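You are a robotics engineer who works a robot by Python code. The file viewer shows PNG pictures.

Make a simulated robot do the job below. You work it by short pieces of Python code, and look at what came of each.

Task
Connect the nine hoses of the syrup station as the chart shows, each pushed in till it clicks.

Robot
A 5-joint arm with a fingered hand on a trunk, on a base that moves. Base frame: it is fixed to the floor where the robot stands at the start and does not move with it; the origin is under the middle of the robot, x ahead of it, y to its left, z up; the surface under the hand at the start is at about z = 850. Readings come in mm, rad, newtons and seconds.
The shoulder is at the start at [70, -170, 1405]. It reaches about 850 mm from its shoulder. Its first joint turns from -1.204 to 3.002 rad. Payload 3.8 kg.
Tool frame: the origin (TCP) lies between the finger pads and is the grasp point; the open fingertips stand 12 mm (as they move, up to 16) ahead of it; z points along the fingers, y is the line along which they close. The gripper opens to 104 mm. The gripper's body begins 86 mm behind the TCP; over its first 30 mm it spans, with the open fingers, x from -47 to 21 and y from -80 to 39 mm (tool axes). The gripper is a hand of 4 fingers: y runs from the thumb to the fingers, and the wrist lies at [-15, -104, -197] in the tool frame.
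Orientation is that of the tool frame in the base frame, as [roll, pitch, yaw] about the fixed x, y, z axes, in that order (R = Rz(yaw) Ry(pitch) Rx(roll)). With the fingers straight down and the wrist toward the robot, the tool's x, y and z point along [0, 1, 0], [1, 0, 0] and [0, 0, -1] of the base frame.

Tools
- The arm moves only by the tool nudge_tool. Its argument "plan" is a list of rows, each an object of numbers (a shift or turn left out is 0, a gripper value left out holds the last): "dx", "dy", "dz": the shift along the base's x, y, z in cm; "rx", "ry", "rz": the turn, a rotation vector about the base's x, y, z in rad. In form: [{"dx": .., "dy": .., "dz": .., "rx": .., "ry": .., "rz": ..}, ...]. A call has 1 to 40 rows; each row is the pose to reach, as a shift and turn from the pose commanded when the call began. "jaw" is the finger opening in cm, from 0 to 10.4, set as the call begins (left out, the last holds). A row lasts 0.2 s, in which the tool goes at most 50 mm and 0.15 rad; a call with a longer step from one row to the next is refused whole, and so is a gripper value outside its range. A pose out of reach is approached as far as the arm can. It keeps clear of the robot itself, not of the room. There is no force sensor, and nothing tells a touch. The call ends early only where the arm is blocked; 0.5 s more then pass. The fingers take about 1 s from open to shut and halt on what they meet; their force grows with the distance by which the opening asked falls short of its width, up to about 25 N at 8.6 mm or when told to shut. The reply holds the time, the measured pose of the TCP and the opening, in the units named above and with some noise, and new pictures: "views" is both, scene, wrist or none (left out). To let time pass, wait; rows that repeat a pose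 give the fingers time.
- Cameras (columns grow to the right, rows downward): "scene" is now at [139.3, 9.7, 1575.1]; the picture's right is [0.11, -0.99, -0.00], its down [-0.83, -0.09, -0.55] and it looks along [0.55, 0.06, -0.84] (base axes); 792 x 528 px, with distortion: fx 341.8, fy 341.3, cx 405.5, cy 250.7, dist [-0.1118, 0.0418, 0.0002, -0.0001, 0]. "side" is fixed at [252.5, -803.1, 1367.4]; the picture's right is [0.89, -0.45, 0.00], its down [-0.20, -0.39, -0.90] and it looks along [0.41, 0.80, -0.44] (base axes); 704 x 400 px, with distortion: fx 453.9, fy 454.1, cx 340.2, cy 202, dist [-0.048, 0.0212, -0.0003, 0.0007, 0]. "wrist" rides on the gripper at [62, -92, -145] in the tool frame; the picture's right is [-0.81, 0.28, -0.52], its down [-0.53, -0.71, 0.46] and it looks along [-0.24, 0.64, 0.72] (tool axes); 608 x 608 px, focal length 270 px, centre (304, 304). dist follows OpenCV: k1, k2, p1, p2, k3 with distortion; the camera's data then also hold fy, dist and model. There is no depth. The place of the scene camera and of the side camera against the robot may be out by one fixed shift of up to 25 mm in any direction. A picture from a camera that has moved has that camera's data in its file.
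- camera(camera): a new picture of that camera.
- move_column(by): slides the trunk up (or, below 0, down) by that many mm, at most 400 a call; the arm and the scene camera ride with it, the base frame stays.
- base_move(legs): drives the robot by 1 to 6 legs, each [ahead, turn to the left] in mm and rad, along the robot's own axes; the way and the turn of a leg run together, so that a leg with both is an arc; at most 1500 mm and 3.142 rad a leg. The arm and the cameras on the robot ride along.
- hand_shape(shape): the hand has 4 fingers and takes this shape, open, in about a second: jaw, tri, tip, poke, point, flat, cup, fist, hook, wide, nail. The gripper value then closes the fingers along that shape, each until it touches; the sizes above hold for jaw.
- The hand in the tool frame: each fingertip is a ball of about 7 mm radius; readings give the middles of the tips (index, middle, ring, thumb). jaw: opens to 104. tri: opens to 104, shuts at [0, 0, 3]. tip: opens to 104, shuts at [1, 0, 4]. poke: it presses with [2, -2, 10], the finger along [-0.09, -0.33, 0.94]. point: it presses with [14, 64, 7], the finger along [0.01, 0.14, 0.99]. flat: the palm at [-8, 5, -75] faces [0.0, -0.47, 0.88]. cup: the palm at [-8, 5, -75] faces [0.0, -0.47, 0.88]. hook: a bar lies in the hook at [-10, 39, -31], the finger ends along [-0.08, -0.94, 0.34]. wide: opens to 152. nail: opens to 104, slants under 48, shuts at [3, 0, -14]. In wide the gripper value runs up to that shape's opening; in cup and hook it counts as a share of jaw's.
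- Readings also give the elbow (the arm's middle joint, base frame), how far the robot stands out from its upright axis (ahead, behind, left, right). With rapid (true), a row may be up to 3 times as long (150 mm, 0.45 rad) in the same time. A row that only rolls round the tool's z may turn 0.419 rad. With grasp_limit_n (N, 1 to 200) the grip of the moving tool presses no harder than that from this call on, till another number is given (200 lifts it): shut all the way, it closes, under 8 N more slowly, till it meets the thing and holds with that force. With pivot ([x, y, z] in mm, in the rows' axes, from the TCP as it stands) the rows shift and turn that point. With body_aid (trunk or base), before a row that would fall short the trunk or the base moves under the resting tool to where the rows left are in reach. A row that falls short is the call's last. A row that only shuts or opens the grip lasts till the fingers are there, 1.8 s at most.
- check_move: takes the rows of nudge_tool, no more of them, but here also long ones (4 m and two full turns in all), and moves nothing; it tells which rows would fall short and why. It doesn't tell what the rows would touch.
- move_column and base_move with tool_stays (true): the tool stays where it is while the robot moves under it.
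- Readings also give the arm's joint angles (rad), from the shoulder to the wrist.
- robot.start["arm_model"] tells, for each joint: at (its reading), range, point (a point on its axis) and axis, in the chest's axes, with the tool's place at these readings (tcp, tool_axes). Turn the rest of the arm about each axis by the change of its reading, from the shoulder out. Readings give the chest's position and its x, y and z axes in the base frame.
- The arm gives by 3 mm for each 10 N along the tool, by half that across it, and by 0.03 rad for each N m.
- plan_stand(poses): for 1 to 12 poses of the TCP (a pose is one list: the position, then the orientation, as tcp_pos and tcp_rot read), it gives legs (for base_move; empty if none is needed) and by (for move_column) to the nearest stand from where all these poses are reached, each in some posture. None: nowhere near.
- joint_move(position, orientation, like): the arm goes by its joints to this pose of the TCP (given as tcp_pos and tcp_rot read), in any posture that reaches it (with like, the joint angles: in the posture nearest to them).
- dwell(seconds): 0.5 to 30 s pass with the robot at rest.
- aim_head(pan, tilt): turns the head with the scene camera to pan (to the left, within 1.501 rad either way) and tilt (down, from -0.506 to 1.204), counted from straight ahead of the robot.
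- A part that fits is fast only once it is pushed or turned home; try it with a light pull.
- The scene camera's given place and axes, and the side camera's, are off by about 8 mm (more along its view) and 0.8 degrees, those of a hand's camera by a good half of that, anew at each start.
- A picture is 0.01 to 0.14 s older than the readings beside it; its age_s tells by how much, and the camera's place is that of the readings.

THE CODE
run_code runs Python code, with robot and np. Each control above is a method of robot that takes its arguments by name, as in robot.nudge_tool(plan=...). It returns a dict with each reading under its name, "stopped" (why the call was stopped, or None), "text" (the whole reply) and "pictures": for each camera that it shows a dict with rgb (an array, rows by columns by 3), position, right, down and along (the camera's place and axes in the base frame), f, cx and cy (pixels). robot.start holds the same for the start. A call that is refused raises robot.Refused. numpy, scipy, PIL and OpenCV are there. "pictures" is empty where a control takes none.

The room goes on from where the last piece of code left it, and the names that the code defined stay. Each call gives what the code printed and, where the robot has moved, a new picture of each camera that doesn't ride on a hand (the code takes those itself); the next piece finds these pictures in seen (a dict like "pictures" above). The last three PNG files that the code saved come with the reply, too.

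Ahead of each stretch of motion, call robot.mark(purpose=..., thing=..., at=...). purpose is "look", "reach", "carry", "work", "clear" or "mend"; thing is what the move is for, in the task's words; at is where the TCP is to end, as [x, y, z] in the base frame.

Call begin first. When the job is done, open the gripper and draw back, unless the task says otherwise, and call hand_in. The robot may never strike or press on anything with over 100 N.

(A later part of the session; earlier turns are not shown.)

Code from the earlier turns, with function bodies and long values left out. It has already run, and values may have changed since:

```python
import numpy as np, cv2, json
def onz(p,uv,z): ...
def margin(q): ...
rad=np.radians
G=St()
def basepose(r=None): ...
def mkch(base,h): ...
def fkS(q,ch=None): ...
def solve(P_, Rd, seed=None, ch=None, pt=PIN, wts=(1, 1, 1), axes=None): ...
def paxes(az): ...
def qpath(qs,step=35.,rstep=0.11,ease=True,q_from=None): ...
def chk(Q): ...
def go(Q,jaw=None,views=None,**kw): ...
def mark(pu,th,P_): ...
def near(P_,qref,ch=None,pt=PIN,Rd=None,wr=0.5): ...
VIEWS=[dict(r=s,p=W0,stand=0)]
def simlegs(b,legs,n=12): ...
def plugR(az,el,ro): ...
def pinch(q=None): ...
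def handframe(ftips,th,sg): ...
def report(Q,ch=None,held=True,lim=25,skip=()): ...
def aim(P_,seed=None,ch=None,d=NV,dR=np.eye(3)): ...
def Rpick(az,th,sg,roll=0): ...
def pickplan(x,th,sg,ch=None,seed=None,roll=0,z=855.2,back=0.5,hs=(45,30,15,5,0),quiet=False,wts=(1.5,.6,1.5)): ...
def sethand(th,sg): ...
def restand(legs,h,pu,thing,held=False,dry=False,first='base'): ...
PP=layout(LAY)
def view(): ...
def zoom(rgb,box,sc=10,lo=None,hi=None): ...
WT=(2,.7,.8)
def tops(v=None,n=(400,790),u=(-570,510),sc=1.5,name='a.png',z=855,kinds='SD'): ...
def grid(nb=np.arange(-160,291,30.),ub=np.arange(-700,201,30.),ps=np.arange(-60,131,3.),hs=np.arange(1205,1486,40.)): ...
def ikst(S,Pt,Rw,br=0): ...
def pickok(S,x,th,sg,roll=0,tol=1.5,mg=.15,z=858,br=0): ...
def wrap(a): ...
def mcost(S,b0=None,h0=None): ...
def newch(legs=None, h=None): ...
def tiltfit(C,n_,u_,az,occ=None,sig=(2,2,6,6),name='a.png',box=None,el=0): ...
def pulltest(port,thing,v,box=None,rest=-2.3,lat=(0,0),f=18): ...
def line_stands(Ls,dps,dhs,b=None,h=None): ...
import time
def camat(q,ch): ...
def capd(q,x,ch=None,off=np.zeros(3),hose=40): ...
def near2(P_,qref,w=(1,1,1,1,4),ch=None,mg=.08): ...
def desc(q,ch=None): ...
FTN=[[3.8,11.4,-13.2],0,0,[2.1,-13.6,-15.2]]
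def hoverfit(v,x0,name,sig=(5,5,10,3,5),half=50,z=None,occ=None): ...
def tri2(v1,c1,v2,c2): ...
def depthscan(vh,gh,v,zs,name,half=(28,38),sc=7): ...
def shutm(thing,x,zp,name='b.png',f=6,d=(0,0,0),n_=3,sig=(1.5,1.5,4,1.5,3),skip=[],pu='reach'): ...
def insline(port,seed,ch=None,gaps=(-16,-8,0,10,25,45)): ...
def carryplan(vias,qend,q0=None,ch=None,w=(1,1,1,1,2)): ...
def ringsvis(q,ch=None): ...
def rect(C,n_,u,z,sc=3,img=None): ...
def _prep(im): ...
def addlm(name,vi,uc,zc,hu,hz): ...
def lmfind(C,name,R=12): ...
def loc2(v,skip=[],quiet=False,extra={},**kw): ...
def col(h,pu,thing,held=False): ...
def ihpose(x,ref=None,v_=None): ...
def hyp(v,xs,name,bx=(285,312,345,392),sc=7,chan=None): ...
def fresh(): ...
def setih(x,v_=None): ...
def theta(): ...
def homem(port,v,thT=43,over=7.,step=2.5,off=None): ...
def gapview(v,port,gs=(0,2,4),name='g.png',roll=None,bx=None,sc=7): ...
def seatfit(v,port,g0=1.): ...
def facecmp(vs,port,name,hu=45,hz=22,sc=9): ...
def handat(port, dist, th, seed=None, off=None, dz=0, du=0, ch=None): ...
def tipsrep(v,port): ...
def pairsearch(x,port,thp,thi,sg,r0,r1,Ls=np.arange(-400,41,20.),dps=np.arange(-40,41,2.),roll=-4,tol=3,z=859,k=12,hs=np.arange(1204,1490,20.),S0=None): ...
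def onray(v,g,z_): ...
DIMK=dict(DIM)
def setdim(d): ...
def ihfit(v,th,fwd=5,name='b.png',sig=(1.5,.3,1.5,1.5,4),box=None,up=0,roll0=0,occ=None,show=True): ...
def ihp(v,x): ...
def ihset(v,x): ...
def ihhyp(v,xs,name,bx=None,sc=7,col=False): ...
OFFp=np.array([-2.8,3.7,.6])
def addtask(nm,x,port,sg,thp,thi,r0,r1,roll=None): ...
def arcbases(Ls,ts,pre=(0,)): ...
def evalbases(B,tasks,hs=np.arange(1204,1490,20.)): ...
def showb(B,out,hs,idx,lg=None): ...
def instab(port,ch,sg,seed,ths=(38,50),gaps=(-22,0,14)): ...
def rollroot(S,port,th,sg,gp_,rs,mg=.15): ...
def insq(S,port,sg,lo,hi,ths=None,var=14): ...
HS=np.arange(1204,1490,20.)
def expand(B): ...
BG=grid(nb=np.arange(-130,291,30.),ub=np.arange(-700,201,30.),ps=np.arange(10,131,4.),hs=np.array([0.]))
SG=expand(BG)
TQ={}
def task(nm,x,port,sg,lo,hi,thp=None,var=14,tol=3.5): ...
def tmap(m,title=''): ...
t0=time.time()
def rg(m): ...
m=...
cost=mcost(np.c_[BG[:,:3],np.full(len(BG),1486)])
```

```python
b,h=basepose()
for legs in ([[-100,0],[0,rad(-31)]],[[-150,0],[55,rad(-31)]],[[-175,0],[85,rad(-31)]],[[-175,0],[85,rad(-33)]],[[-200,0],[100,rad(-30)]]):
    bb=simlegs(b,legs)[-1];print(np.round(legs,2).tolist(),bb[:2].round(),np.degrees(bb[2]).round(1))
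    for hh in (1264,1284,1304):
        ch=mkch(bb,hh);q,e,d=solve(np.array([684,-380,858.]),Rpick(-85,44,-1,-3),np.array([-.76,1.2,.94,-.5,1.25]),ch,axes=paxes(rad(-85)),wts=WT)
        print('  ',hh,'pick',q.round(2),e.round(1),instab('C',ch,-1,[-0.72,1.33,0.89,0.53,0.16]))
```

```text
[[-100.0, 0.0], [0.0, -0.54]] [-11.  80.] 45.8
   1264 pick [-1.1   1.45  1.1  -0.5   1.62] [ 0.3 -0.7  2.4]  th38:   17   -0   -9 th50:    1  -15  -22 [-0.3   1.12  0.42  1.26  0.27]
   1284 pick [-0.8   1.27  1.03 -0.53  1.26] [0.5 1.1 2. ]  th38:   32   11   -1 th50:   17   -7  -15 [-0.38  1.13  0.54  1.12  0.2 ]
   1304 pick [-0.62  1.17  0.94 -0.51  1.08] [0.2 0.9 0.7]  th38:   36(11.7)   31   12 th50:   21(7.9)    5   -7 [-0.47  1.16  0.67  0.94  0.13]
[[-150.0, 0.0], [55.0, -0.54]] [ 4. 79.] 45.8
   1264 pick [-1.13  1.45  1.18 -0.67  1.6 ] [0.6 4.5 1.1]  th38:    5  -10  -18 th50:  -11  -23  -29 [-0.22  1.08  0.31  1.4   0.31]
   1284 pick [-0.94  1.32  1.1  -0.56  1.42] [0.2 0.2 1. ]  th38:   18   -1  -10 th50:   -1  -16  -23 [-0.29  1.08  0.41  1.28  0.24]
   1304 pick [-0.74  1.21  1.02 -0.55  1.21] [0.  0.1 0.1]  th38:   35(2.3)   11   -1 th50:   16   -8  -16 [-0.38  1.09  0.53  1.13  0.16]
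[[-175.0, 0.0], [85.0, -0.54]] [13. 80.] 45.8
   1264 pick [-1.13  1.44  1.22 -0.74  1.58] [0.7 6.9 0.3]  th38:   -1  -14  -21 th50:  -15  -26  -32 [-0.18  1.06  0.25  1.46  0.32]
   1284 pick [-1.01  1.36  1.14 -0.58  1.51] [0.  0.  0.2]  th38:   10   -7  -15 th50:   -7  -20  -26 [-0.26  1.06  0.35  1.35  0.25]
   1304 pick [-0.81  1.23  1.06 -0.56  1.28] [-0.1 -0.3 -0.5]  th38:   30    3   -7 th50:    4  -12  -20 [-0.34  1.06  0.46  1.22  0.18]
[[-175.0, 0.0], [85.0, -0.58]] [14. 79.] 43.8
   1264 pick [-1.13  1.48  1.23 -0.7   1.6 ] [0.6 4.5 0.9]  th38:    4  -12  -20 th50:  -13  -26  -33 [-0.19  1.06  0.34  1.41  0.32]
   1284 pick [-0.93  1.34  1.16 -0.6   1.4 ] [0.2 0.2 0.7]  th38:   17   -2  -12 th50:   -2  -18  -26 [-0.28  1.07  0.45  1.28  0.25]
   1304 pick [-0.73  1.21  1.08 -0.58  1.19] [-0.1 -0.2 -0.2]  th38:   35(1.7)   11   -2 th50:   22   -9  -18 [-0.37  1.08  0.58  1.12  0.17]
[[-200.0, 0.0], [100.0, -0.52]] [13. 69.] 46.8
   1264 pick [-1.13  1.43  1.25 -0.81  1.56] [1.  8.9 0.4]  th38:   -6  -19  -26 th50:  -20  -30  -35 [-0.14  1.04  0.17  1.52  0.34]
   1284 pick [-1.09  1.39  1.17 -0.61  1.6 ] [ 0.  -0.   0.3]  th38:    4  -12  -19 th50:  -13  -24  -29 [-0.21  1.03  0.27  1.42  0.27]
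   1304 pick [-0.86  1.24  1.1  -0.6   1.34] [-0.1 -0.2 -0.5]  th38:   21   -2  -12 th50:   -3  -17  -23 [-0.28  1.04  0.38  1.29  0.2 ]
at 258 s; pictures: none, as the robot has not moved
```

```python
def insq(S,port,sg,lo,hi,ths=None,var=8):
    ths=ths or ((38,50) if sg<0 else (27,36));rs=np.arange(lo-12,hi+13,8.)*sg
    ra,qa=rollroot(S,port,ths[1],sg,-22,rs);ok=(ra>=lo)&(ra<=hi);i=np.nonzero(ok)[0];R=np.full((len(S),4),np.nan);R[:,0]=ra
    R[i,1]=rollroot(S[i],port,ths[1],sg,5,rs)[0];R[i,2]=rollroot(S[i],port,ths[0],sg,-5,rs)[0];R[i,3]=rollroot(S[i],port,ths[0],sg,25,rs)[0]
    ok&=~np.isnan(R).any(1);r_=R[ok];ok[ok]=(np.abs(r_[:,0]-r_[:,1])<=var)&(np.abs(r_[:,2]-r_[:,3])<=var*1.4)&(np.ptp(r_,axis=1)<=2.4*var)
    return ok,R,qa
task('C',(684,-385,-85),'C',-1,-20,40,var=7);task('3in',(641,190,88),'3in',1,30,50,var=7)
for nm in ('C','3in'): a,c=TQ[nm];tmap(a.any(1)&c.any(1),nm)
tmap(TQ['C'][1].any(1),'C insert only')
m=TQ['C'][0].any(1)&TQ['C'][1].any(1)
for i in sorted(np.nonzero(m)[0],key=lambda i:cost[i])[:14]:
    print('n%4.0f u%5.0f psi%3.0f c%4.0f'%(BG[i,0],BG[i,1],np.degrees(BG[i,2]),cost[i]),' | '.join('%s %s>%s'%(k,rg(a[i]),rg(c[i])) for k,(a,c) in TQ.items()))
```

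```text
C cols n= [-130, -70, -10, 50, 110, 170, 230, 290]
 -100    .       .       .     58- 50  46- 42  34- 34    .       .   
 -160    .       .     66- 74  54- 62  46- 50  42- 46    .       .   
 -220    .     78- 86  66- 82  54- 70  46- 58  54- 58    .       .   
 -280    .     74- 86  66- 90  54- 78  58- 74  70- 70    .       .   
 -340    .     70- 90  62- 98  62- 90  70- 82  78- 78    .       .   
 -400    .     94- 90  66- 98  70-102  74- 98  86- 98    .       .   
 -460    .     90- 94  70- 98  74-102  82-106  90-106  98-102    .   
 -520    .     82- 94  78-102  82-106  90-106  94-110 102-114 110-118
 -580    .     86- 98  82- 98  86-110  94-106  98-110 106-114 114-114
 -640    .     90-102  90-106  94-106  98-110 102-110 106-114 114-118
 -700    .     94-102  94-106  94-110  98-114 106-118 110-118 114-118
3in cols n= [-130, -70, -10, 50, 110, 170, 230, 290]
  200    .       .     50- 50  38- 46  30- 38  30- 34  30- 30    .   
  140    .     54- 54  42- 50  30- 46  34- 42  34- 38    .       .   
   80    .     38- 58  38- 54  38- 46  38- 42    .       .       .   
   20  50- 50  46- 62  42- 50  46- 46    .       .       .       .   
  -40    .     54- 66  50- 50    .       .       .       .       .   
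 -100    .     58- 70  54- 54    .       .       .       .       .   
C insert only cols n= [-130, -70, -10, 50, 110, 170, 230, 290]
  200    .       .       .       .       .     38- 38  38- 34  26- 34
  140    .       .       .       .       .     38- 38  34- 34  34- 38
  -40    .       .       .     54- 54  46- 42  38- 38  34- 30  26- 26
 -100    .       .       .     58- 54  46- 46  38- 42  30- 38  30- 38
 -160    .       .     66- 74  10- 62  10- 54  10- 46  14- 42  14- 38
 -220    .     10- 10  10- 82  10- 70  10- 66  14- 58  18- 42  22- 42
 -280    .     26- 98  14- 90  14- 78  14- 74  22- 66  22- 46  30- 46
 -340    .     34- 98  18-106  18- 90  18- 82  26- 66  30- 46  34- 46
 -400    .     46-106  22-118  22-106  26- 98  30- 86  34- 46  42- 50
 -460    .     50-106  30-118  26-130  30-114  34-106  38-102  46- 50
 -520    .     82-110  42-122  30-126  34-126  38-122  42-126  46-126
 -580    .     86-106  62-122  34-130  38-130  42-130  46-130  98-130
 -640    .     90-106  86-122  50-130  42-130  46-130  94-130  98-130
 -700    .     94-102  90-118  58-130  42-130  90-130  94-130 102-130
n -10 u -190 psi 82 c 507 C 1404-1424>1424-1424 | 3in 1324-1384>- | 3out ->- | 4in ->- | 4out ->- | haz 1404-1424>1344-1444 | tof 1324-1344>1444-1484
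n -10 u -160 psi 74 c 529 C 1384-1404>1404-1404 | 3in 1284-1364>- | 3out ->- | 4in ->1304-1304 | 4out ->- | haz 1364-1364>1284-1404 | tof 1284-1284>1424-1484
n -40 u -250 psi 86 c 534 C 1424-1424>1404-1404 | 3in 1324-1384>- | 3out ->- | 4in ->- | 4out 1204-1204>- | haz 1404-1424>1304-1404 | tof 1324-1344>1424-1484
n -10 u -220 psi 82 c 541 C 1404-1444>1424-1424 | 3in 1304-1364>- | 3out ->- | 4in ->- | 4out ->- | haz 1384-1404>1304-1424 | tof 1304-1324>1424-1484
n -10 u -250 psi 86 c 546 C 1424-1444>1424-1424 | 3in 1304-1364>- | 3out ->- | 4in ->- | 4out ->- | haz 1404-1424>1324-1424 | tof 1324-1344>1424-1484
n -40 u -250 psi 78 c 549 C 1404-1424>1384-1384 | 3in 1244-1324>- | 3out ->- | 4in ->1204-1224 | 4out ->- | haz 1344-1364>1224-1324 | tof ->1364-1424
n -40 u -280 psi 82 c 557 C 1424-1424>1384-1384 | 3in 1244-1324>- | 3out ->- | 4in ->- | 4out ->- | haz 1364-1384>1204-1324 | tof ->1364-1444
n -10 u -250 psi 90 c 560 C 1444-1444>1444-1444 | 3in 1344-1384>- | 3out ->- | 4in ->- | 4out 1204-1224>- | haz 1424-1444>1364-1464 | tof 1364-1384>1444-1484
n -10 u -190 psi 74 c 563 C 1384-1404>1404-1404 | 3in 1264-1324>- | 3out ->- | 4in ->- | 4out ->- | haz 1344-1364>1244-1384 | tof ->1404-1464
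n -40 u -280 psi 86 c 564 C 1424-1444>1404-1404 | 3in 1284-1344>- | 3out ->- | 4in ->- | 4out ->- | haz 1384-1404>1244-1364 | tof 1284-1304>1384-1464
n -10 u -220 psi 78 c 569 C 1404-1424>1404-1404 | 3in 1264-1324>- | 3out ->- | 4in ->- | 4out ->- | haz 1364-1364>1244-1404 | tof ->1404-1484
n -10 u -250 psi 82 c 574 C 1424-1444>1424-1424 | 3in 1264-1344>- | 3out ->- | 4in ->- | 4out ->- | haz 1364-1384>1264-1404 | tof ->1404-1484
n -10 u -280 psi 86 c 579 C 1424-1444>1424-1424 | 3in 1284-1344>- | 3out ->- | 4in ->- | 4out ->- | haz 1384-1404>1264-1404 | tof 1284-1304>1404-1484
n -40 u -280 psi 78 c 585 C 1404-1424>1364-1364 | 3in 1204-1284>- | 3out ->- | 4in ->1204-1204 | 4out ->1284-1284 | haz 1324-1324>- | tof ->1324-1424
at 258 s; pictures: none, as the robot has not moved
```

```python
C74=VIEWS[74]['C']
for uv in ((478,208),(515,250),(440,158),(485,155)): print(uv,onz(C74,np.array(uv,float),0).round())
legs=[[-190,.33],[-190,-.33]];bb=simlegs(b,legs)[-1];print(bb[:2],np.degrees(bb[2]))
for hh in (1384,1404,1424):
    ch=mkch(bb,hh);q,e,d=solve(np.array([684,-380,858.]),Rpick(-85,44,-1,-3),np.array([-.4,.9,.6,-.55,1.1]),ch,axes=paxes(rad(-85)),wts=WT)
    print('  ',hh,'pick',q.round(2),e.round(1),instab('C',ch,-1,[-0.6,1.15,0.8,0.2,0.3]))
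ch=mkch(bb,1404);sv=(G.c,G.Rp,G.tip,G.ax);sethand(44,-1);q=solve(np.array([684,-380,858.]),Rpick(-85,44,-1,-3),np.array([-.4,.9,.6,-.55,1.1]),ch,axes=paxes(rad(-85)),wts=WT)[0]
for P_ in ((670,-370,920),(600,-350,1000),(500,-330,1000),(430,-300,980),(400,-290,950),(470,-250,930),(560,-220,915)):
    q=near2(np.array(P_,float),q,ch=ch,w=(1,1,1,1,2));print(P_,desc(q,ch))
G.c,G.Rp,G.tip,G.ax=sv
```

```text
(478, 208) [ -630. -2309.     0.]
(515, 250) [ -672. -1568.     0.]
(440, 158) [ -625. -3937.     0.]
(485, 155) [-1317. -4230.     0.]
[ -12.37 -200.51] 76.83834482366154
   1384 pick [-0.79  0.95  1.1  -0.95  1.42] [0.8 2.2 2.9]  th38:   18   24   27 th50:   31   35   36 [-0.98  1.27  1.36 -0.39  0.31]
   1404 pick [-0.69  0.9   0.99 -0.9   1.37] [0.1 0.5 0.5]  th38:   11   18   22 th50:   28   32   34 [-0.85  1.15  1.28 -0.33  0.17]
   1424 pick [-0.59  0.86  0.86 -0.82  1.33] [-0.5 -1.8 -1.6]  th38:    0(1.5)  -13  -16(0.7) th50:   24   29   32 [-0.75  1.06  1.19 -0.27  0.06]
(670, -370, 920) q [-0.83  0.99  1.27 -1.27  1.35] pinch [ 671. -370.  919.] az -83 el 13 roll -5 cam [ 552. -236.  931.] wrist [ 540. -242. 1022.] elbow [ 418. -350. 1257.]
(600, -350, 1000) q [-0.96  1.06  1.67 -1.85  1.33] pinch [ 601. -350.  999.] az -87 el 29 roll -8 cam [ 488. -215.  963.] wrist [ 468. -196. 1051.] elbow [ 430. -354. 1285.]
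(500, -330, 1000) q [-1.07  1.01  2.03 -1.93  1.19] pinch [ 503. -329.  992.] az -71 el 27 roll 9 cam [ 369. -208.  993.] wrist [ 374. -188. 1082.] elbow [ 416. -377. 1292.]
(430, -300, 980) q [-1.07  0.91  2.23 -1.93  1.19] pinch [ 430. -300.  980.] az -69 el 15 roll 15 cam [ 300. -182. 1021.] wrist [ 321. -177. 1110.] elbow [ 391. -396. 1278.]
(400, -290, 950) q [-1.03  0.8   2.22 -1.84  1.19] pinch [ 400. -290.  950.] az -72 el 8 roll 18 cam [ 282. -169. 1014.] wrist [ 309. -176. 1101.] elbow [ 364. -408. 1257.]
(470, -250, 930) q [-0.9   0.88  2.05 -1.73  1.19] pinch [ 470. -250.  930.] az -71 el 6 roll 11 cam [ 341. -138.  990.] wrist [ 360. -150. 1079.] elbow [ 389. -378. 1247.]
(560, -220, 915) q [-0.77  0.95  1.79 -1.55  1.2 ] pinch [ 560. -220.  916.] az -71 el 4 roll 4 cam [ 424. -113.  968.] wrist [ 433. -130. 1058.] elbow [ 410. -348. 1242.]
at 258 s; pictures: none, as the robot has not moved
```

```python
import inspect
from PIL import Image
r1=robot.camera(camera='scene');r2=robot.camera(camera='side')
Image.fromarray(r1['pictures']['scene']['rgb']).resize((1584,1056),Image.LANCZOS).save('c3_scene.png')
Image.fromarray(r2['pictures']['side']['rgb']).resize((1408,800),Image.LANCZOS).save('c3_side.png')
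print(r1['text']);print(desc(G.q));print(basepose(),OFFp)
```

```text
taken
q [-0.72  1.2   1.4  -0.42  0.23] pinch [ 732.  289. 1015.] az 0 el 0 roll 23 cam [ 587.  211. 1089.] wrist [ 601.  244. 1173.] elbow [ 488.   78. 1376.]
(array([ 12.09, 176.98,   1.34]), np.float64(1486.4)) [-2.8  3.7  0.6]
at 258 s; pictures: c3_scene.png, c3_side.png
```

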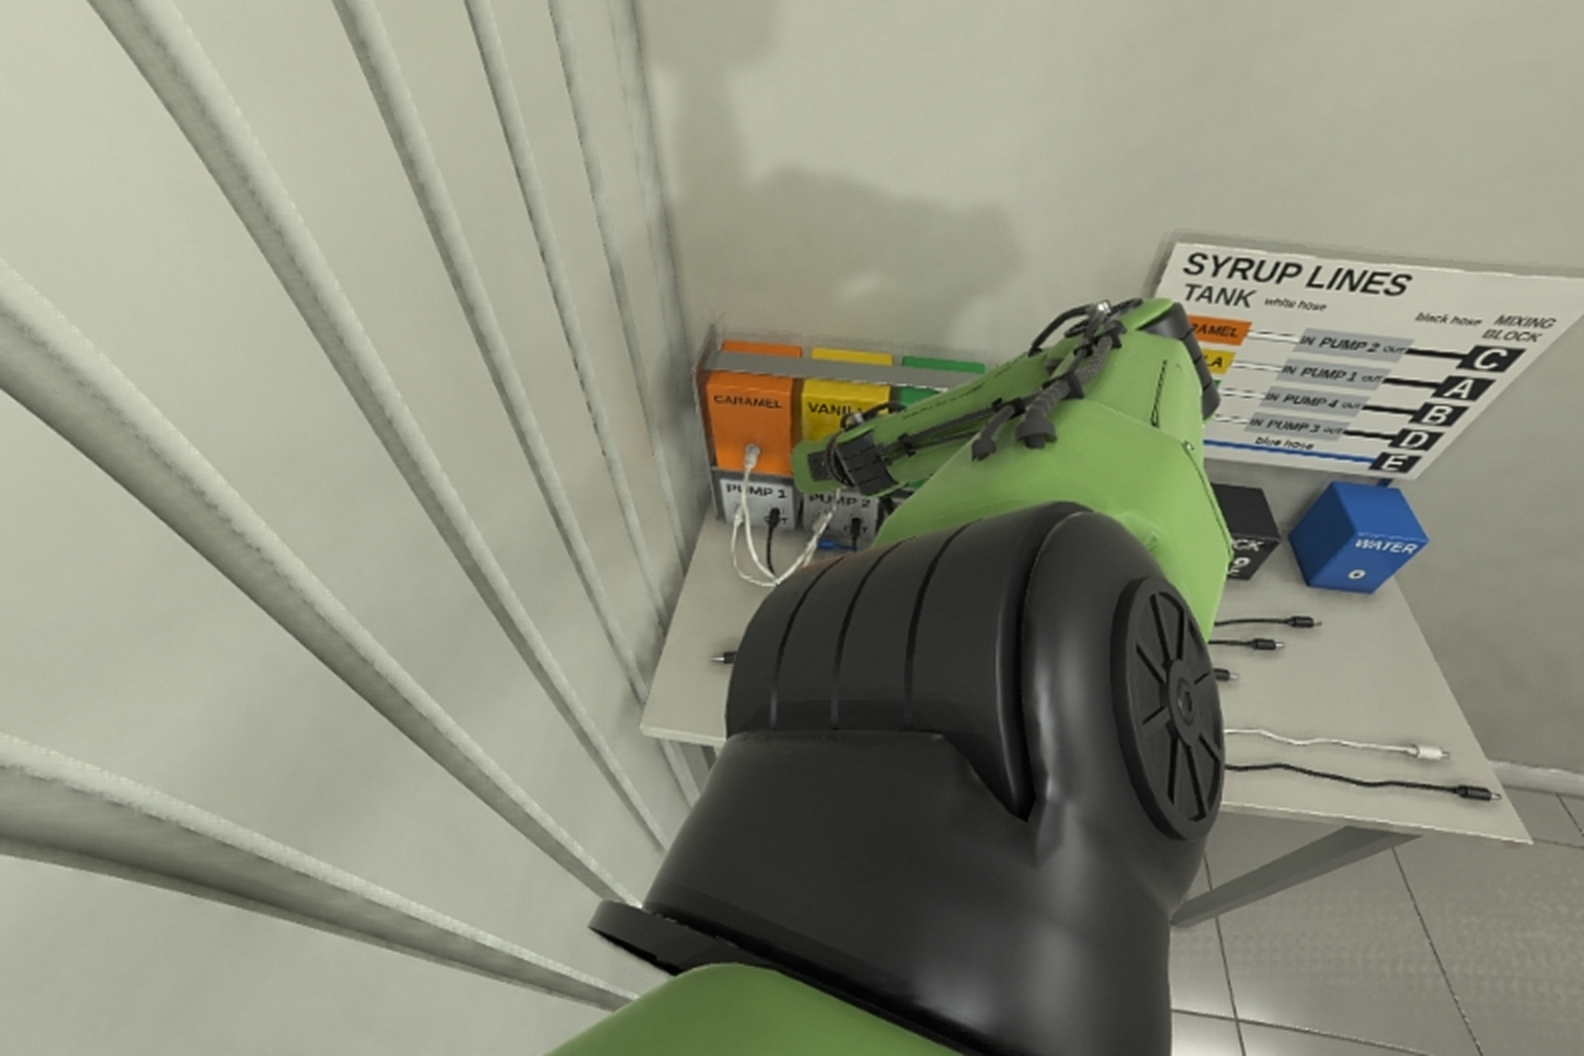

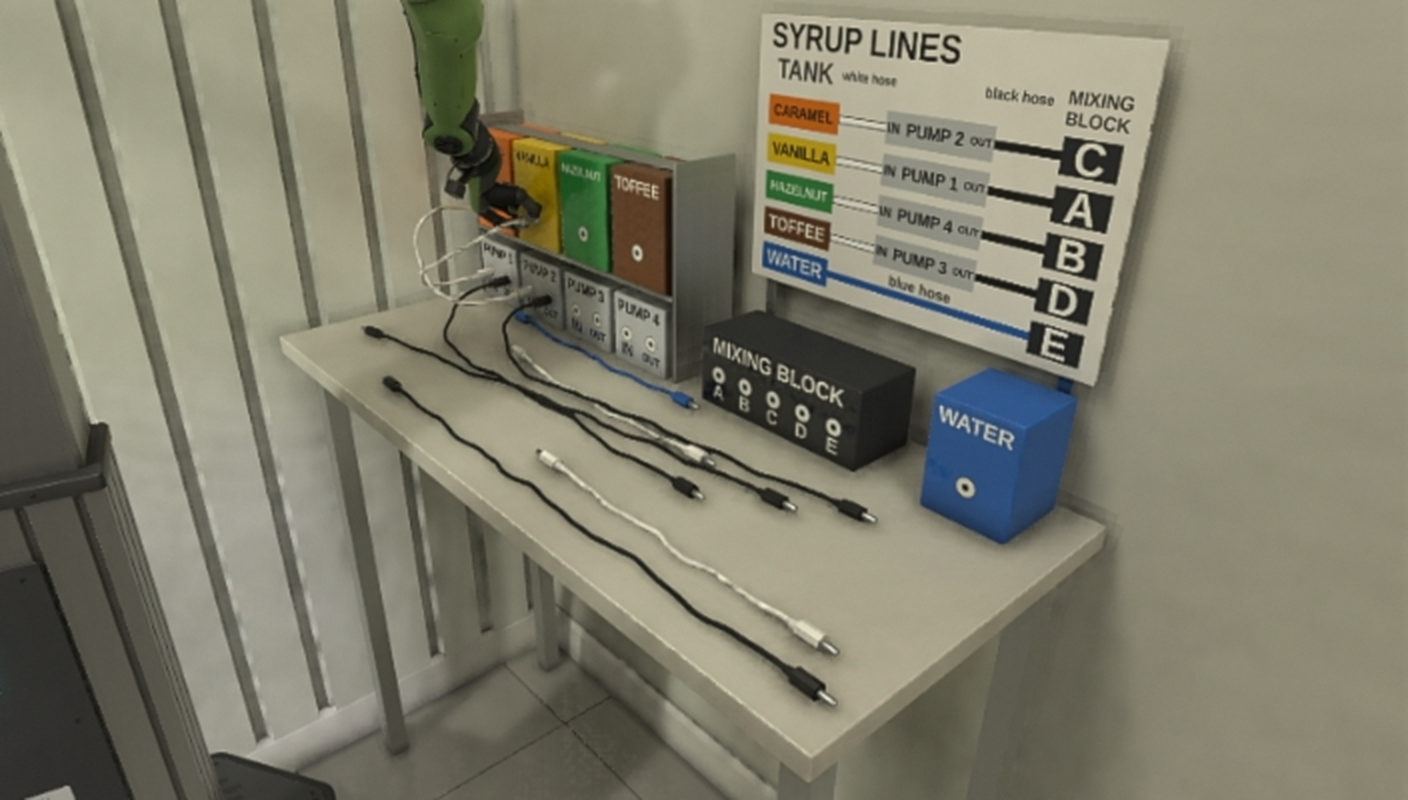

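```python
b0,h0=basepose();legs=[[-190,.33],[-190,-.33]];bs=simlegs(b0,legs);chR=mkch(bs[-1],1404);print(bs[-1],np.degrees(bs[-1][2]))
xK=np.array([684,-385,-85.])
qs=pickplan(xK,44,-1,ch=chR,seed=np.array([-.69,.9,.99,-.9,1.37]),roll=-3,z=858.6,back=5.5,hs=(55,30,14,5,0),wts=WT)
for q in qs[:1]+qs[-1:]: print(desc(q,chR))
print('hover pose at present stand',desc(qs[0]))
P0=pinch(G.q);p_,R=fkS(G.q);w_=R@np.array([-np.sin(rad(50)),0,-np.cos(rad(50))]);print(w_)
qu=near(P0+[2,0,0],G.q,wr=2);q1=near(P0+[0,-3,14],qu,wr=2);q2=near(P0+[-16,-12,34],q1,wr=2)
qT=near2(np.array([630,20,1010.]),qs[0],w=(1,1,1,1,2));print(desc(qT))
vias=carryplan([(680,220,1062)],qT,q0=q2)
Q=[qu,qu]+list(qpath([q1,q2],step=16,q_from=qu,ease=False))+list(qpath(vias+[qT],q_from=q2,step=40,rstep=.12))
print(len(Q),chk(Q));report(Q,held=False,skip=['van'])
restand(legs,1404,'reach','x',dry=qT);print(desc(qT,chR))
```

```text
[ -12.37 -200.51    1.34] 76.83834482366154
pick q [-0.69  0.9   1.   -0.9   1.37] err roll,pitch,yaw [0.2 0.5 0.5] 0.02
q [-0.98  1.05  1.28 -1.04  1.58] pinch [ 683. -380.  913.] az -79 el -4 roll -6 cam [ 554. -259.  948.] wrist [ 544. -281. 1037.] elbow [ 427. -358. 1285.]
q [-0.69  0.9   1.   -0.9   1.37] pinch [ 684. -380.  859.] az -84 el -7 roll -3 cam [ 568. -250.  908.] wrist [ 562. -276.  996.] elbow [ 402. -341. 1223.]
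hover pose at present stand q [-0.98  1.05  1.28 -1.04  1.58] pinch [708.  -2. 996.] az -79 el -4 roll -6 cam [ 579.  119. 1031.] wrist [ 569.   96. 1119.] elbow [ 452.   19. 1368.]
[-0.03  0.4   0.91]
q [-1.07  1.05  1.61 -1.37  1.56] pinch [ 631.   20. 1009.] az -79 el 1 roll -3 cam [ 502.  143. 1035.] wrist [ 495.  130. 1125.] elbow [ 449.    9. 1380.]
q [-1.07  1.44  1.78 -1.14  0.83] pinch [ 681.  220. 1061.] az -23 el 11 roll 25 cam [ 506.  215. 1108.] wrist [ 519.  248. 1192.] elbow [ 515.  106. 1440.]
20 every row is in reach
clear rack/rpip:5@0 rack/rdip:7@1 rack/ttip:7@1 rack/itip:8@0 rack/tip2:8@1 rack/mdip:13@0 rack/idip:13@1 rack/mpip:14@1 rack/imid:23@1 | margin 0.08
restand clear {} end [ -12.37 -200.51] 76.8
q [-1.07  1.05  1.61 -1.37  1.56] pinch [ 606. -358.  926.] az -79 el 1 roll -3 cam [ 477. -234.  952.] wrist [ 470. -248. 1043.] elbow [ 425. -369. 1297.]
at 258 s; pictures: scene, side
```

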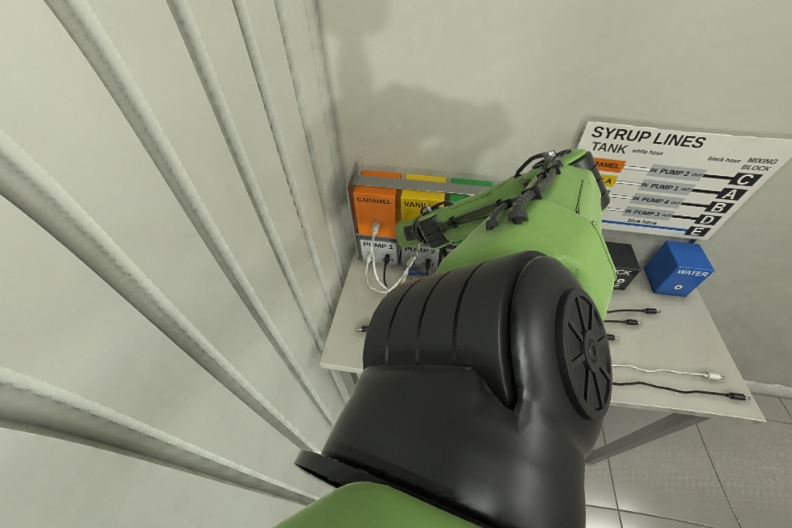

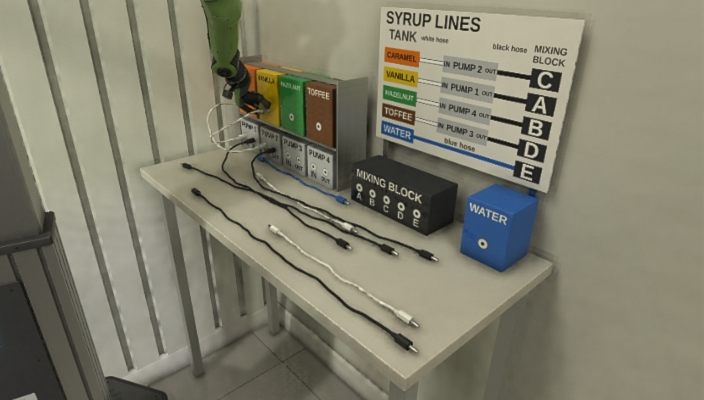

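```python
q1=near(P0+[0,5,13],qu,wr=2);q2=near(P0+[-14,6,34],q1,wr=2)
vias=carryplan([(680,235,1064)],qT,q0=q2)
Qa=[qu,qu]+list(qpath([q1,q2],step=16,q_from=qu,ease=False));Qb=list(qpath(vias+[qT],q_from=q2,step=40,rstep=.12))
report(Qa+Qb,held=False,skip=['van'])
mark('clear','VANILLA hose',fkS(qT)[0]);r=go(Qa+Qb,jaw=2.4,grasp_limit_n=200,views='wrist')
restand(legs,1404,'reach','black hose of PUMP 2 OUT, free end');newch(legs=True,h=1404)
r2=robot.camera(camera='side');Image.fromarray(zoom(r2['pictures']['side']['rgb'],(170,50,370,210),6)).save('c3_a.png')
```

```text
q [-1.04  1.44  1.78 -1.12  0.78] pinch [ 681.  235. 1063.] az -21 el 10 roll 25 cam [ 507.  223. 1112.] wrist [ 519.  257. 1196.] elbow [ 516.  108. 1439.]
clear rack/rpip:5@0 rack/rdip:7@1 rack/ttip:7@1 rack/itip:8@0 rack/tip2:8@1 rack/mdip:13@0 rack/idip:13@1 rack/mpip:14@1 rack/imid:23@1 | margin 0.08
t 263.1 stop None pinch [ 627.8   22.7 1009.3] err [-3.   2.9  0.5] [-0.06  0.27  0.18] gap 24.5 dq [-0.007  0.001  0.013 -0.008  0.   ] base [ 12.1 177. ] 76.84 1486.4
restand clear {} end [ -12.37 -200.51] 76.8
t 267.8 stop None pinch [ 601.5 -358.2  927.8] err [ -29.3 -378.   -81. ] [-0.19  0.32 -0.03] gap 24.5 dq [-0.007  0.     0.013 -0.004 -0.002] base [ 12.1 177. ] 76.84 1486.4
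stand [ -13.3 -199.5] 76.66 1404.8 raw [ -13.3 -199.5 1404.8]
at 268 s; pictures: scene, side, c3_a.png
```

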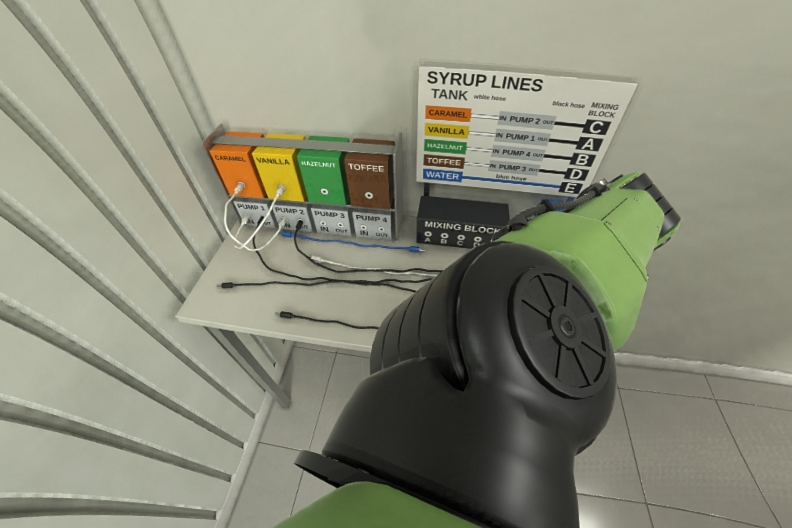

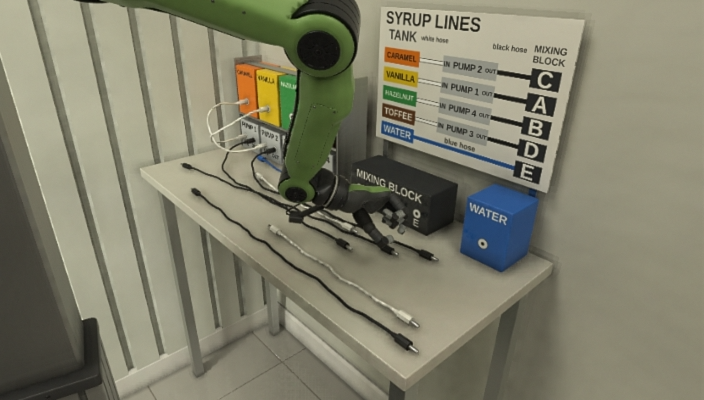

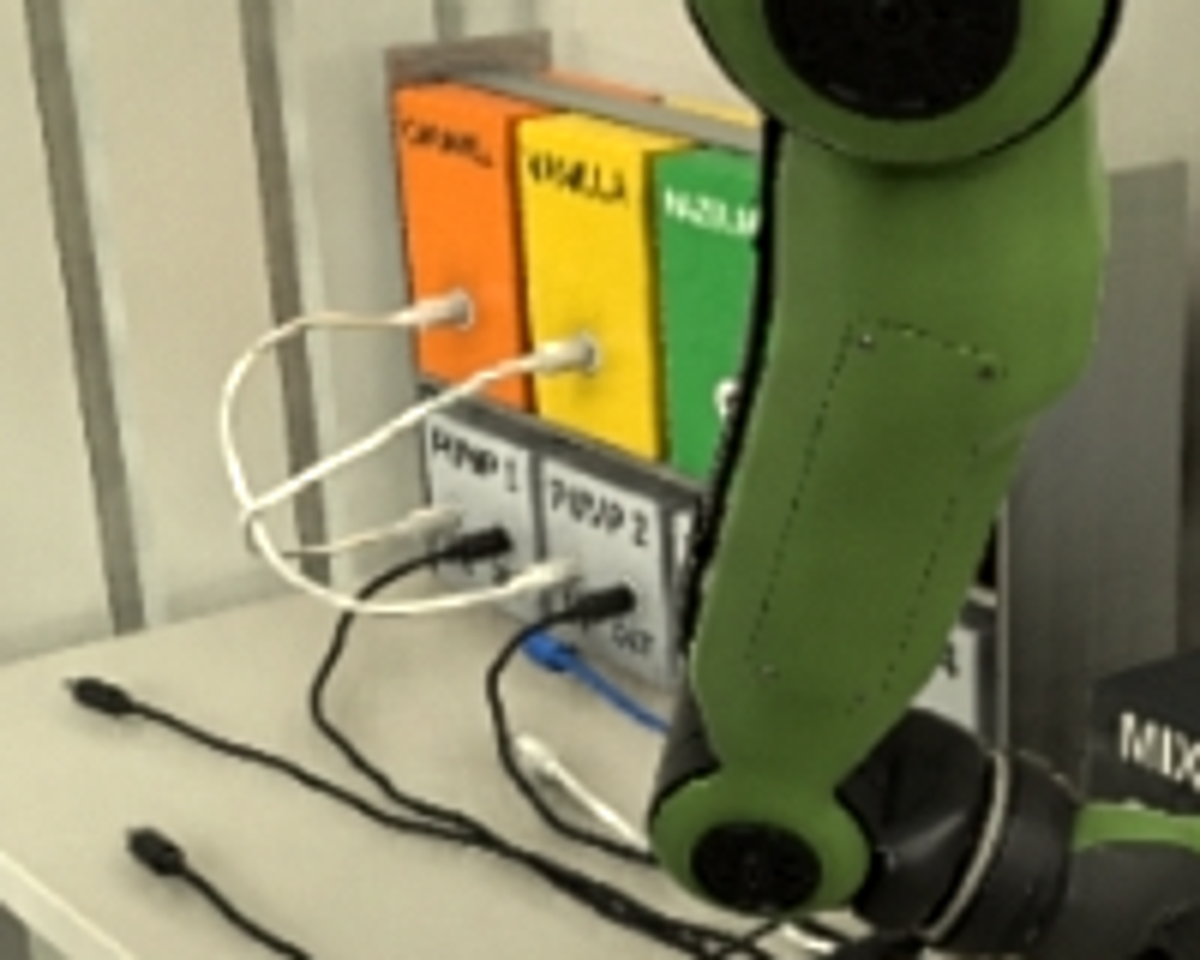

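```python
setdim(DIMK);G.sg=-1;G.th=44;sethand(44,-1)
v=fresh();Image.fromarray(v['C']['rgb']).resize((1216,1216),Image.LANCZOS).save('c3_w.png')
x,g=hoverfit(v,xK,'c3_a.png',half=45)
tops(v,name='c3_t.png',kinds='D',u=(-570,100),sc=1.8)
```

```text
marks C D E m2 m3 lC lD lE maxres 0.58 d [ 0.1  0.  -0.2 -0.4  0.3 -0.1] pinch [ 601.7 -358.1  927.1] off [-3.3  0.5 -0.2]
table fit [ 687.8 -379.   -95.4  854.8    3.9    0.4] 300.3
at 268 s; pictures: c3_w.png, c3_a.png, c3_t.png
```

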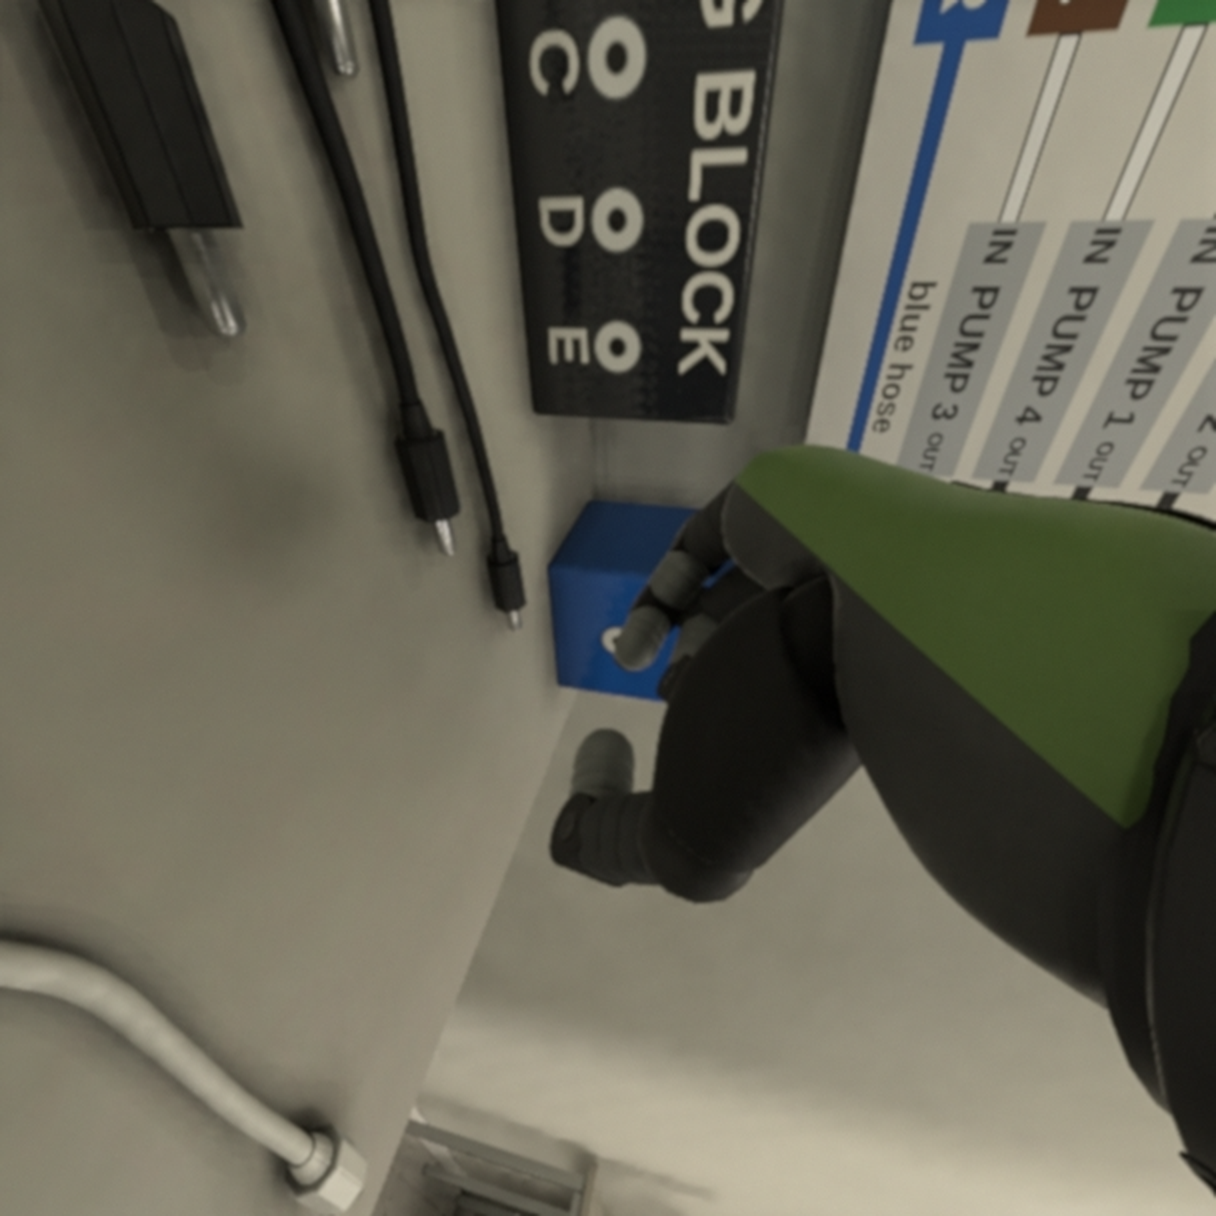

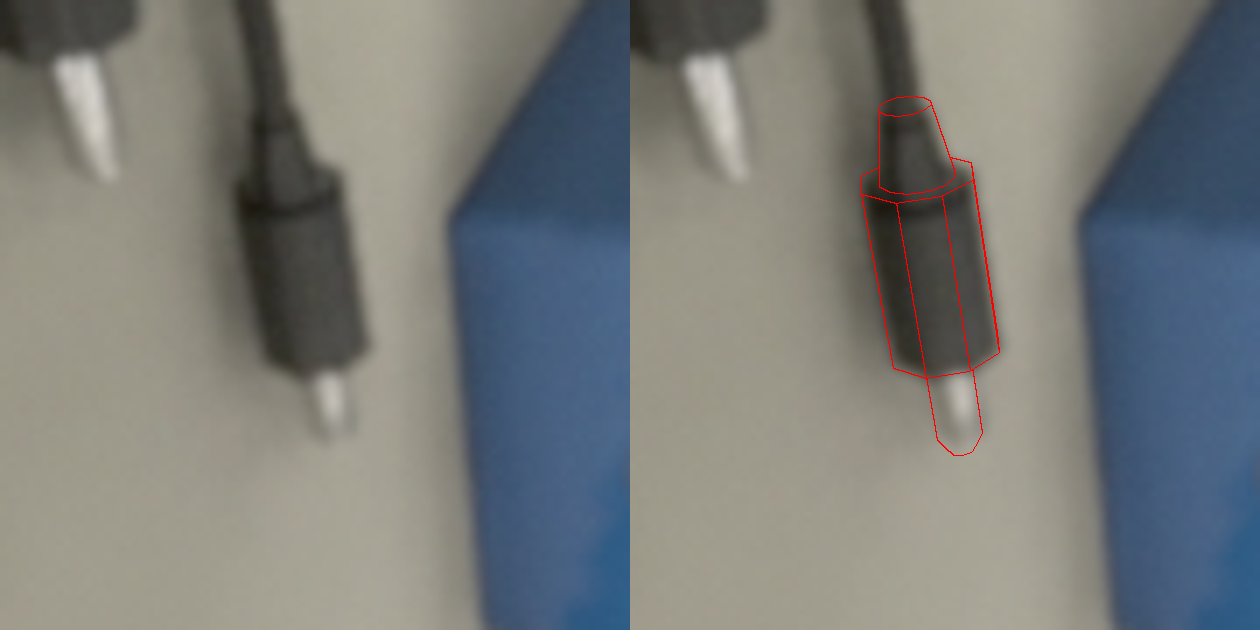

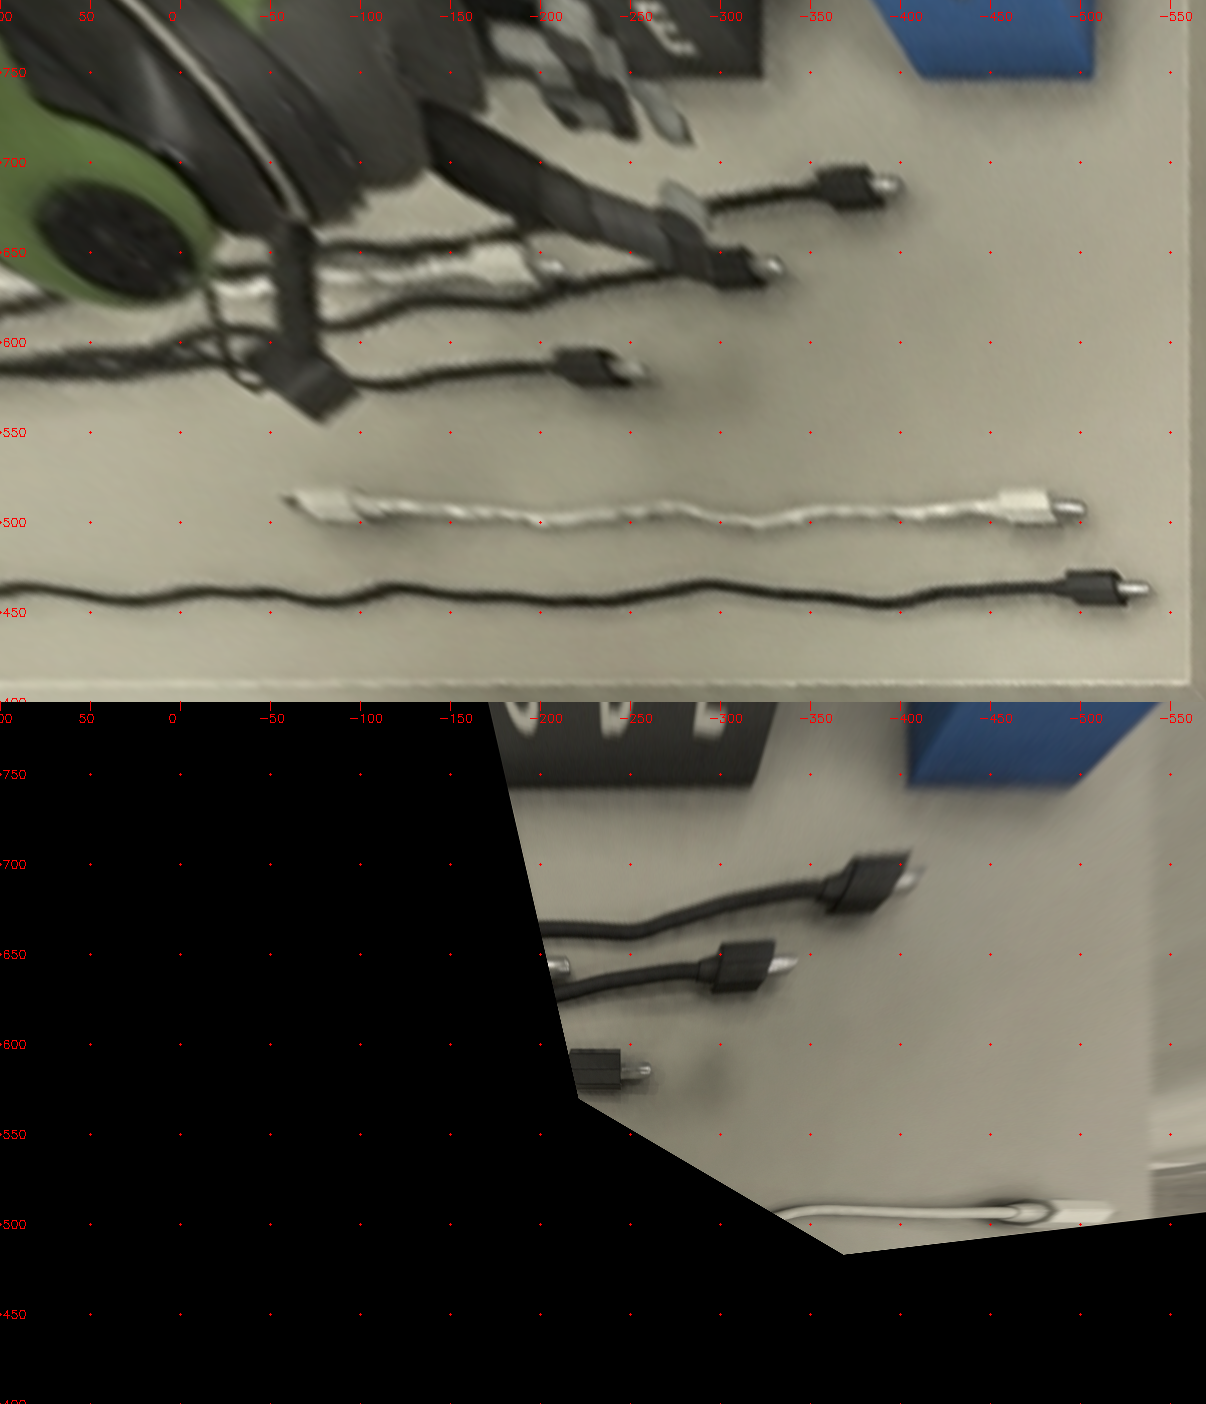

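```python
x,g=hoverfit(v,[687,-379,-90],'c3_a.png',half=45,sig=(5,5,6,.5,1),z=857.7)
xK=np.array([686.5,-377,-90.]);off=v['off'].copy()
qs=pickplan(xK-[off[0],off[1],0],44,-1,roll=-3,z=858.6,back=5.5,hs=(36,25,14,5,0),wts=WT)
Q=qpath(qs[:1],step=30);report(np.r_[Q,qs],held=False);print(desc(qs[0]));print(desc(qs[-1]));print(chk(Q))
```

```text
table fit [ 682.6 -375.9  -86.2  857.3   -0.2    0.4] 301.0
pick q [-0.57  0.88  0.91 -0.96  1.28] err roll,pitch,yaw [0.7 3.  1.8] 0.12
clear table/tip2:0@10 table/ttip:1@10 table/itip:2@10 table/idip:6@10 table/imid:13@10 block/ipip:15@7 table/ipip:21@10 table/mdip:23@10 table/tmid:23@10 | margin 0.11
q [-0.7   0.94  1.08 -1.12  1.34] pinch [ 690. -372.  894.] az -86 el 7 roll -6 cam [ 577. -233.  920.] wrist [ 565. -248. 1010.] elbow [ 411. -336. 1233.]
q [-0.57  0.88  0.91 -0.96  1.28] pinch [ 690. -372.  858.] az -88 el 3 roll -3 cam [ 582. -233.  901.] wrist [ 574. -255.  989.] elbow [ 401. -321. 1207.]
every row is in reach
at 268 s; pictures: scene, side, c3_a.png
```

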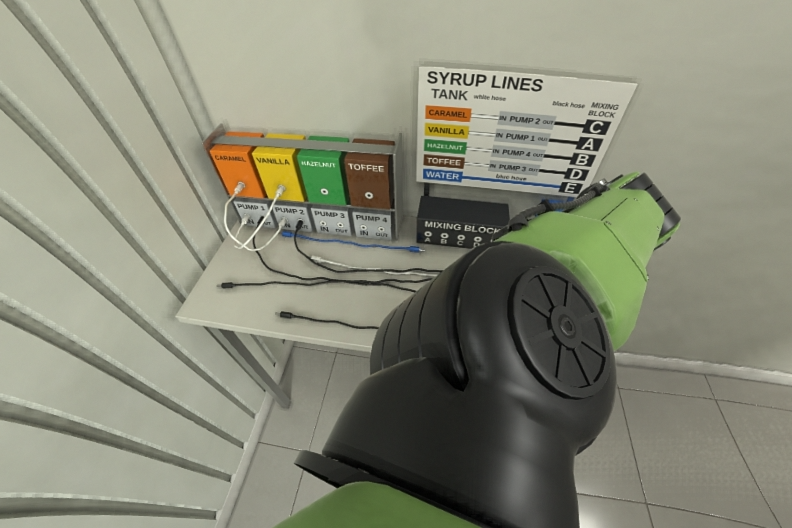

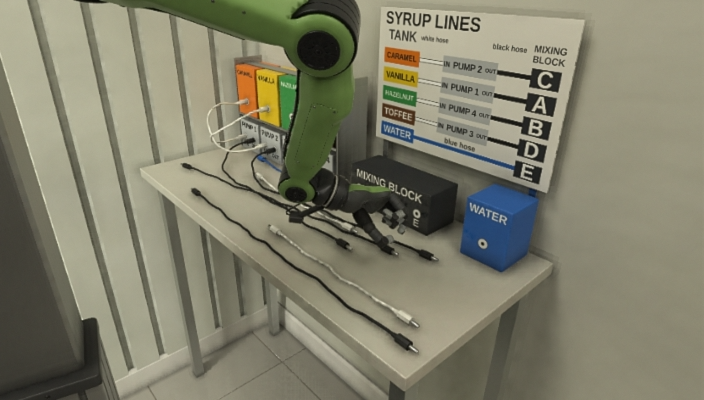

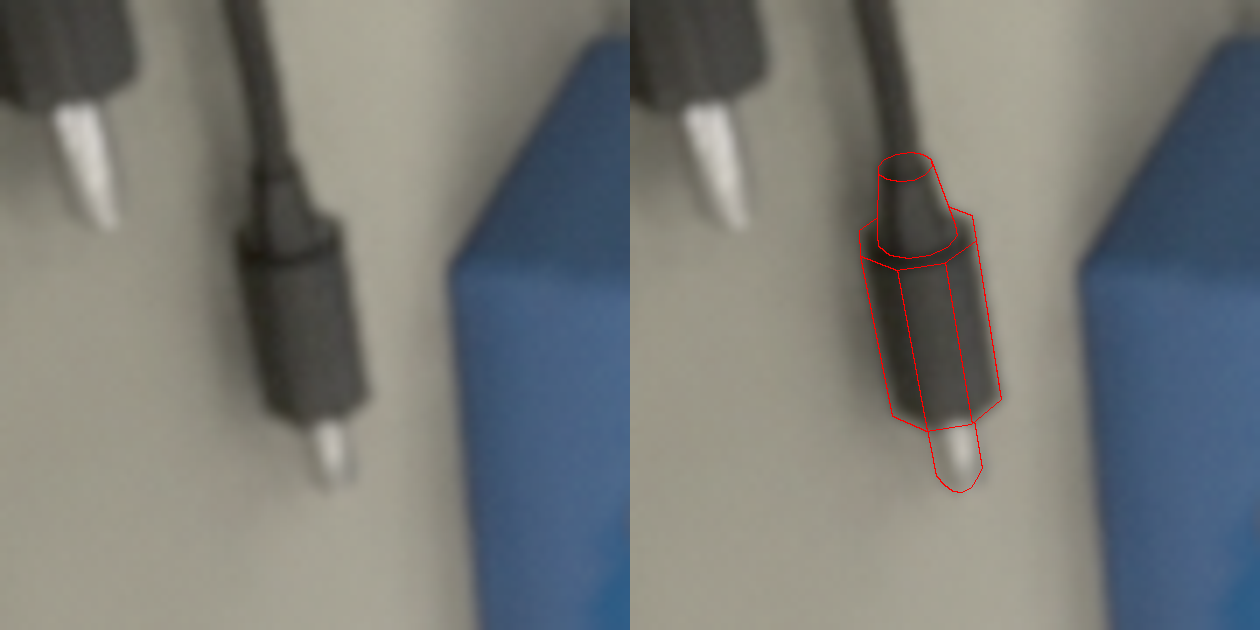

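```python
xK=np.array([683.5,-376,-86.])
qs=pickplan(xK-[off[0],off[1],0],44,-1,roll=-3,z=858.6,back=5.5,hs=(36,25,14,5,0),wts=WT)
Q=qpath(qs[:1],step=30);mark('reach','black hose of PUMP 2 OUT, free end',fkS(qs[-1])[0]);r=go(Q,jaw=2.8,views='wrist');v=loc2(view())
x,g=hoverfit(v,xK,'c3_a.png',half=45,sig=(4,4,5,1.,1),z=857.7);print(onray(v,g,857.7))
Image.fromarray(v['C']['rgb']).resize((1216,1216),Image.LANCZOS).save('c3_w.png')
```

```text
pick q [-0.65  0.9   0.97 -0.92  1.33] err roll,pitch,yaw [0.3 1.  0.8] 0.04
t 270.0 stop None pinch [ 685.  -370.9  894.5] err [-1.3  0.2  0. ] [-0.09  0.27  0.44] gap 27.0 dq [-0.014  0.001  0.014 -0.004  0.004] base [ -13.3 -199.5] 76.66 1404.8
marks D E m3 lD lE maxres 0.94 d [-0.3 -1.8  0.2 -0.6  0.  -0.2] pinch [ 684.3 -372.2  894.5] off [-2.  -1.2  0.1]
table fit [ 681.3 -374.7  -86.   858.3    0.7    0.3] 373.7
[ 682.13 -375.75  857.7 ]
at 270 s; pictures: scene, side, c3_a.png, c3_w.png
```

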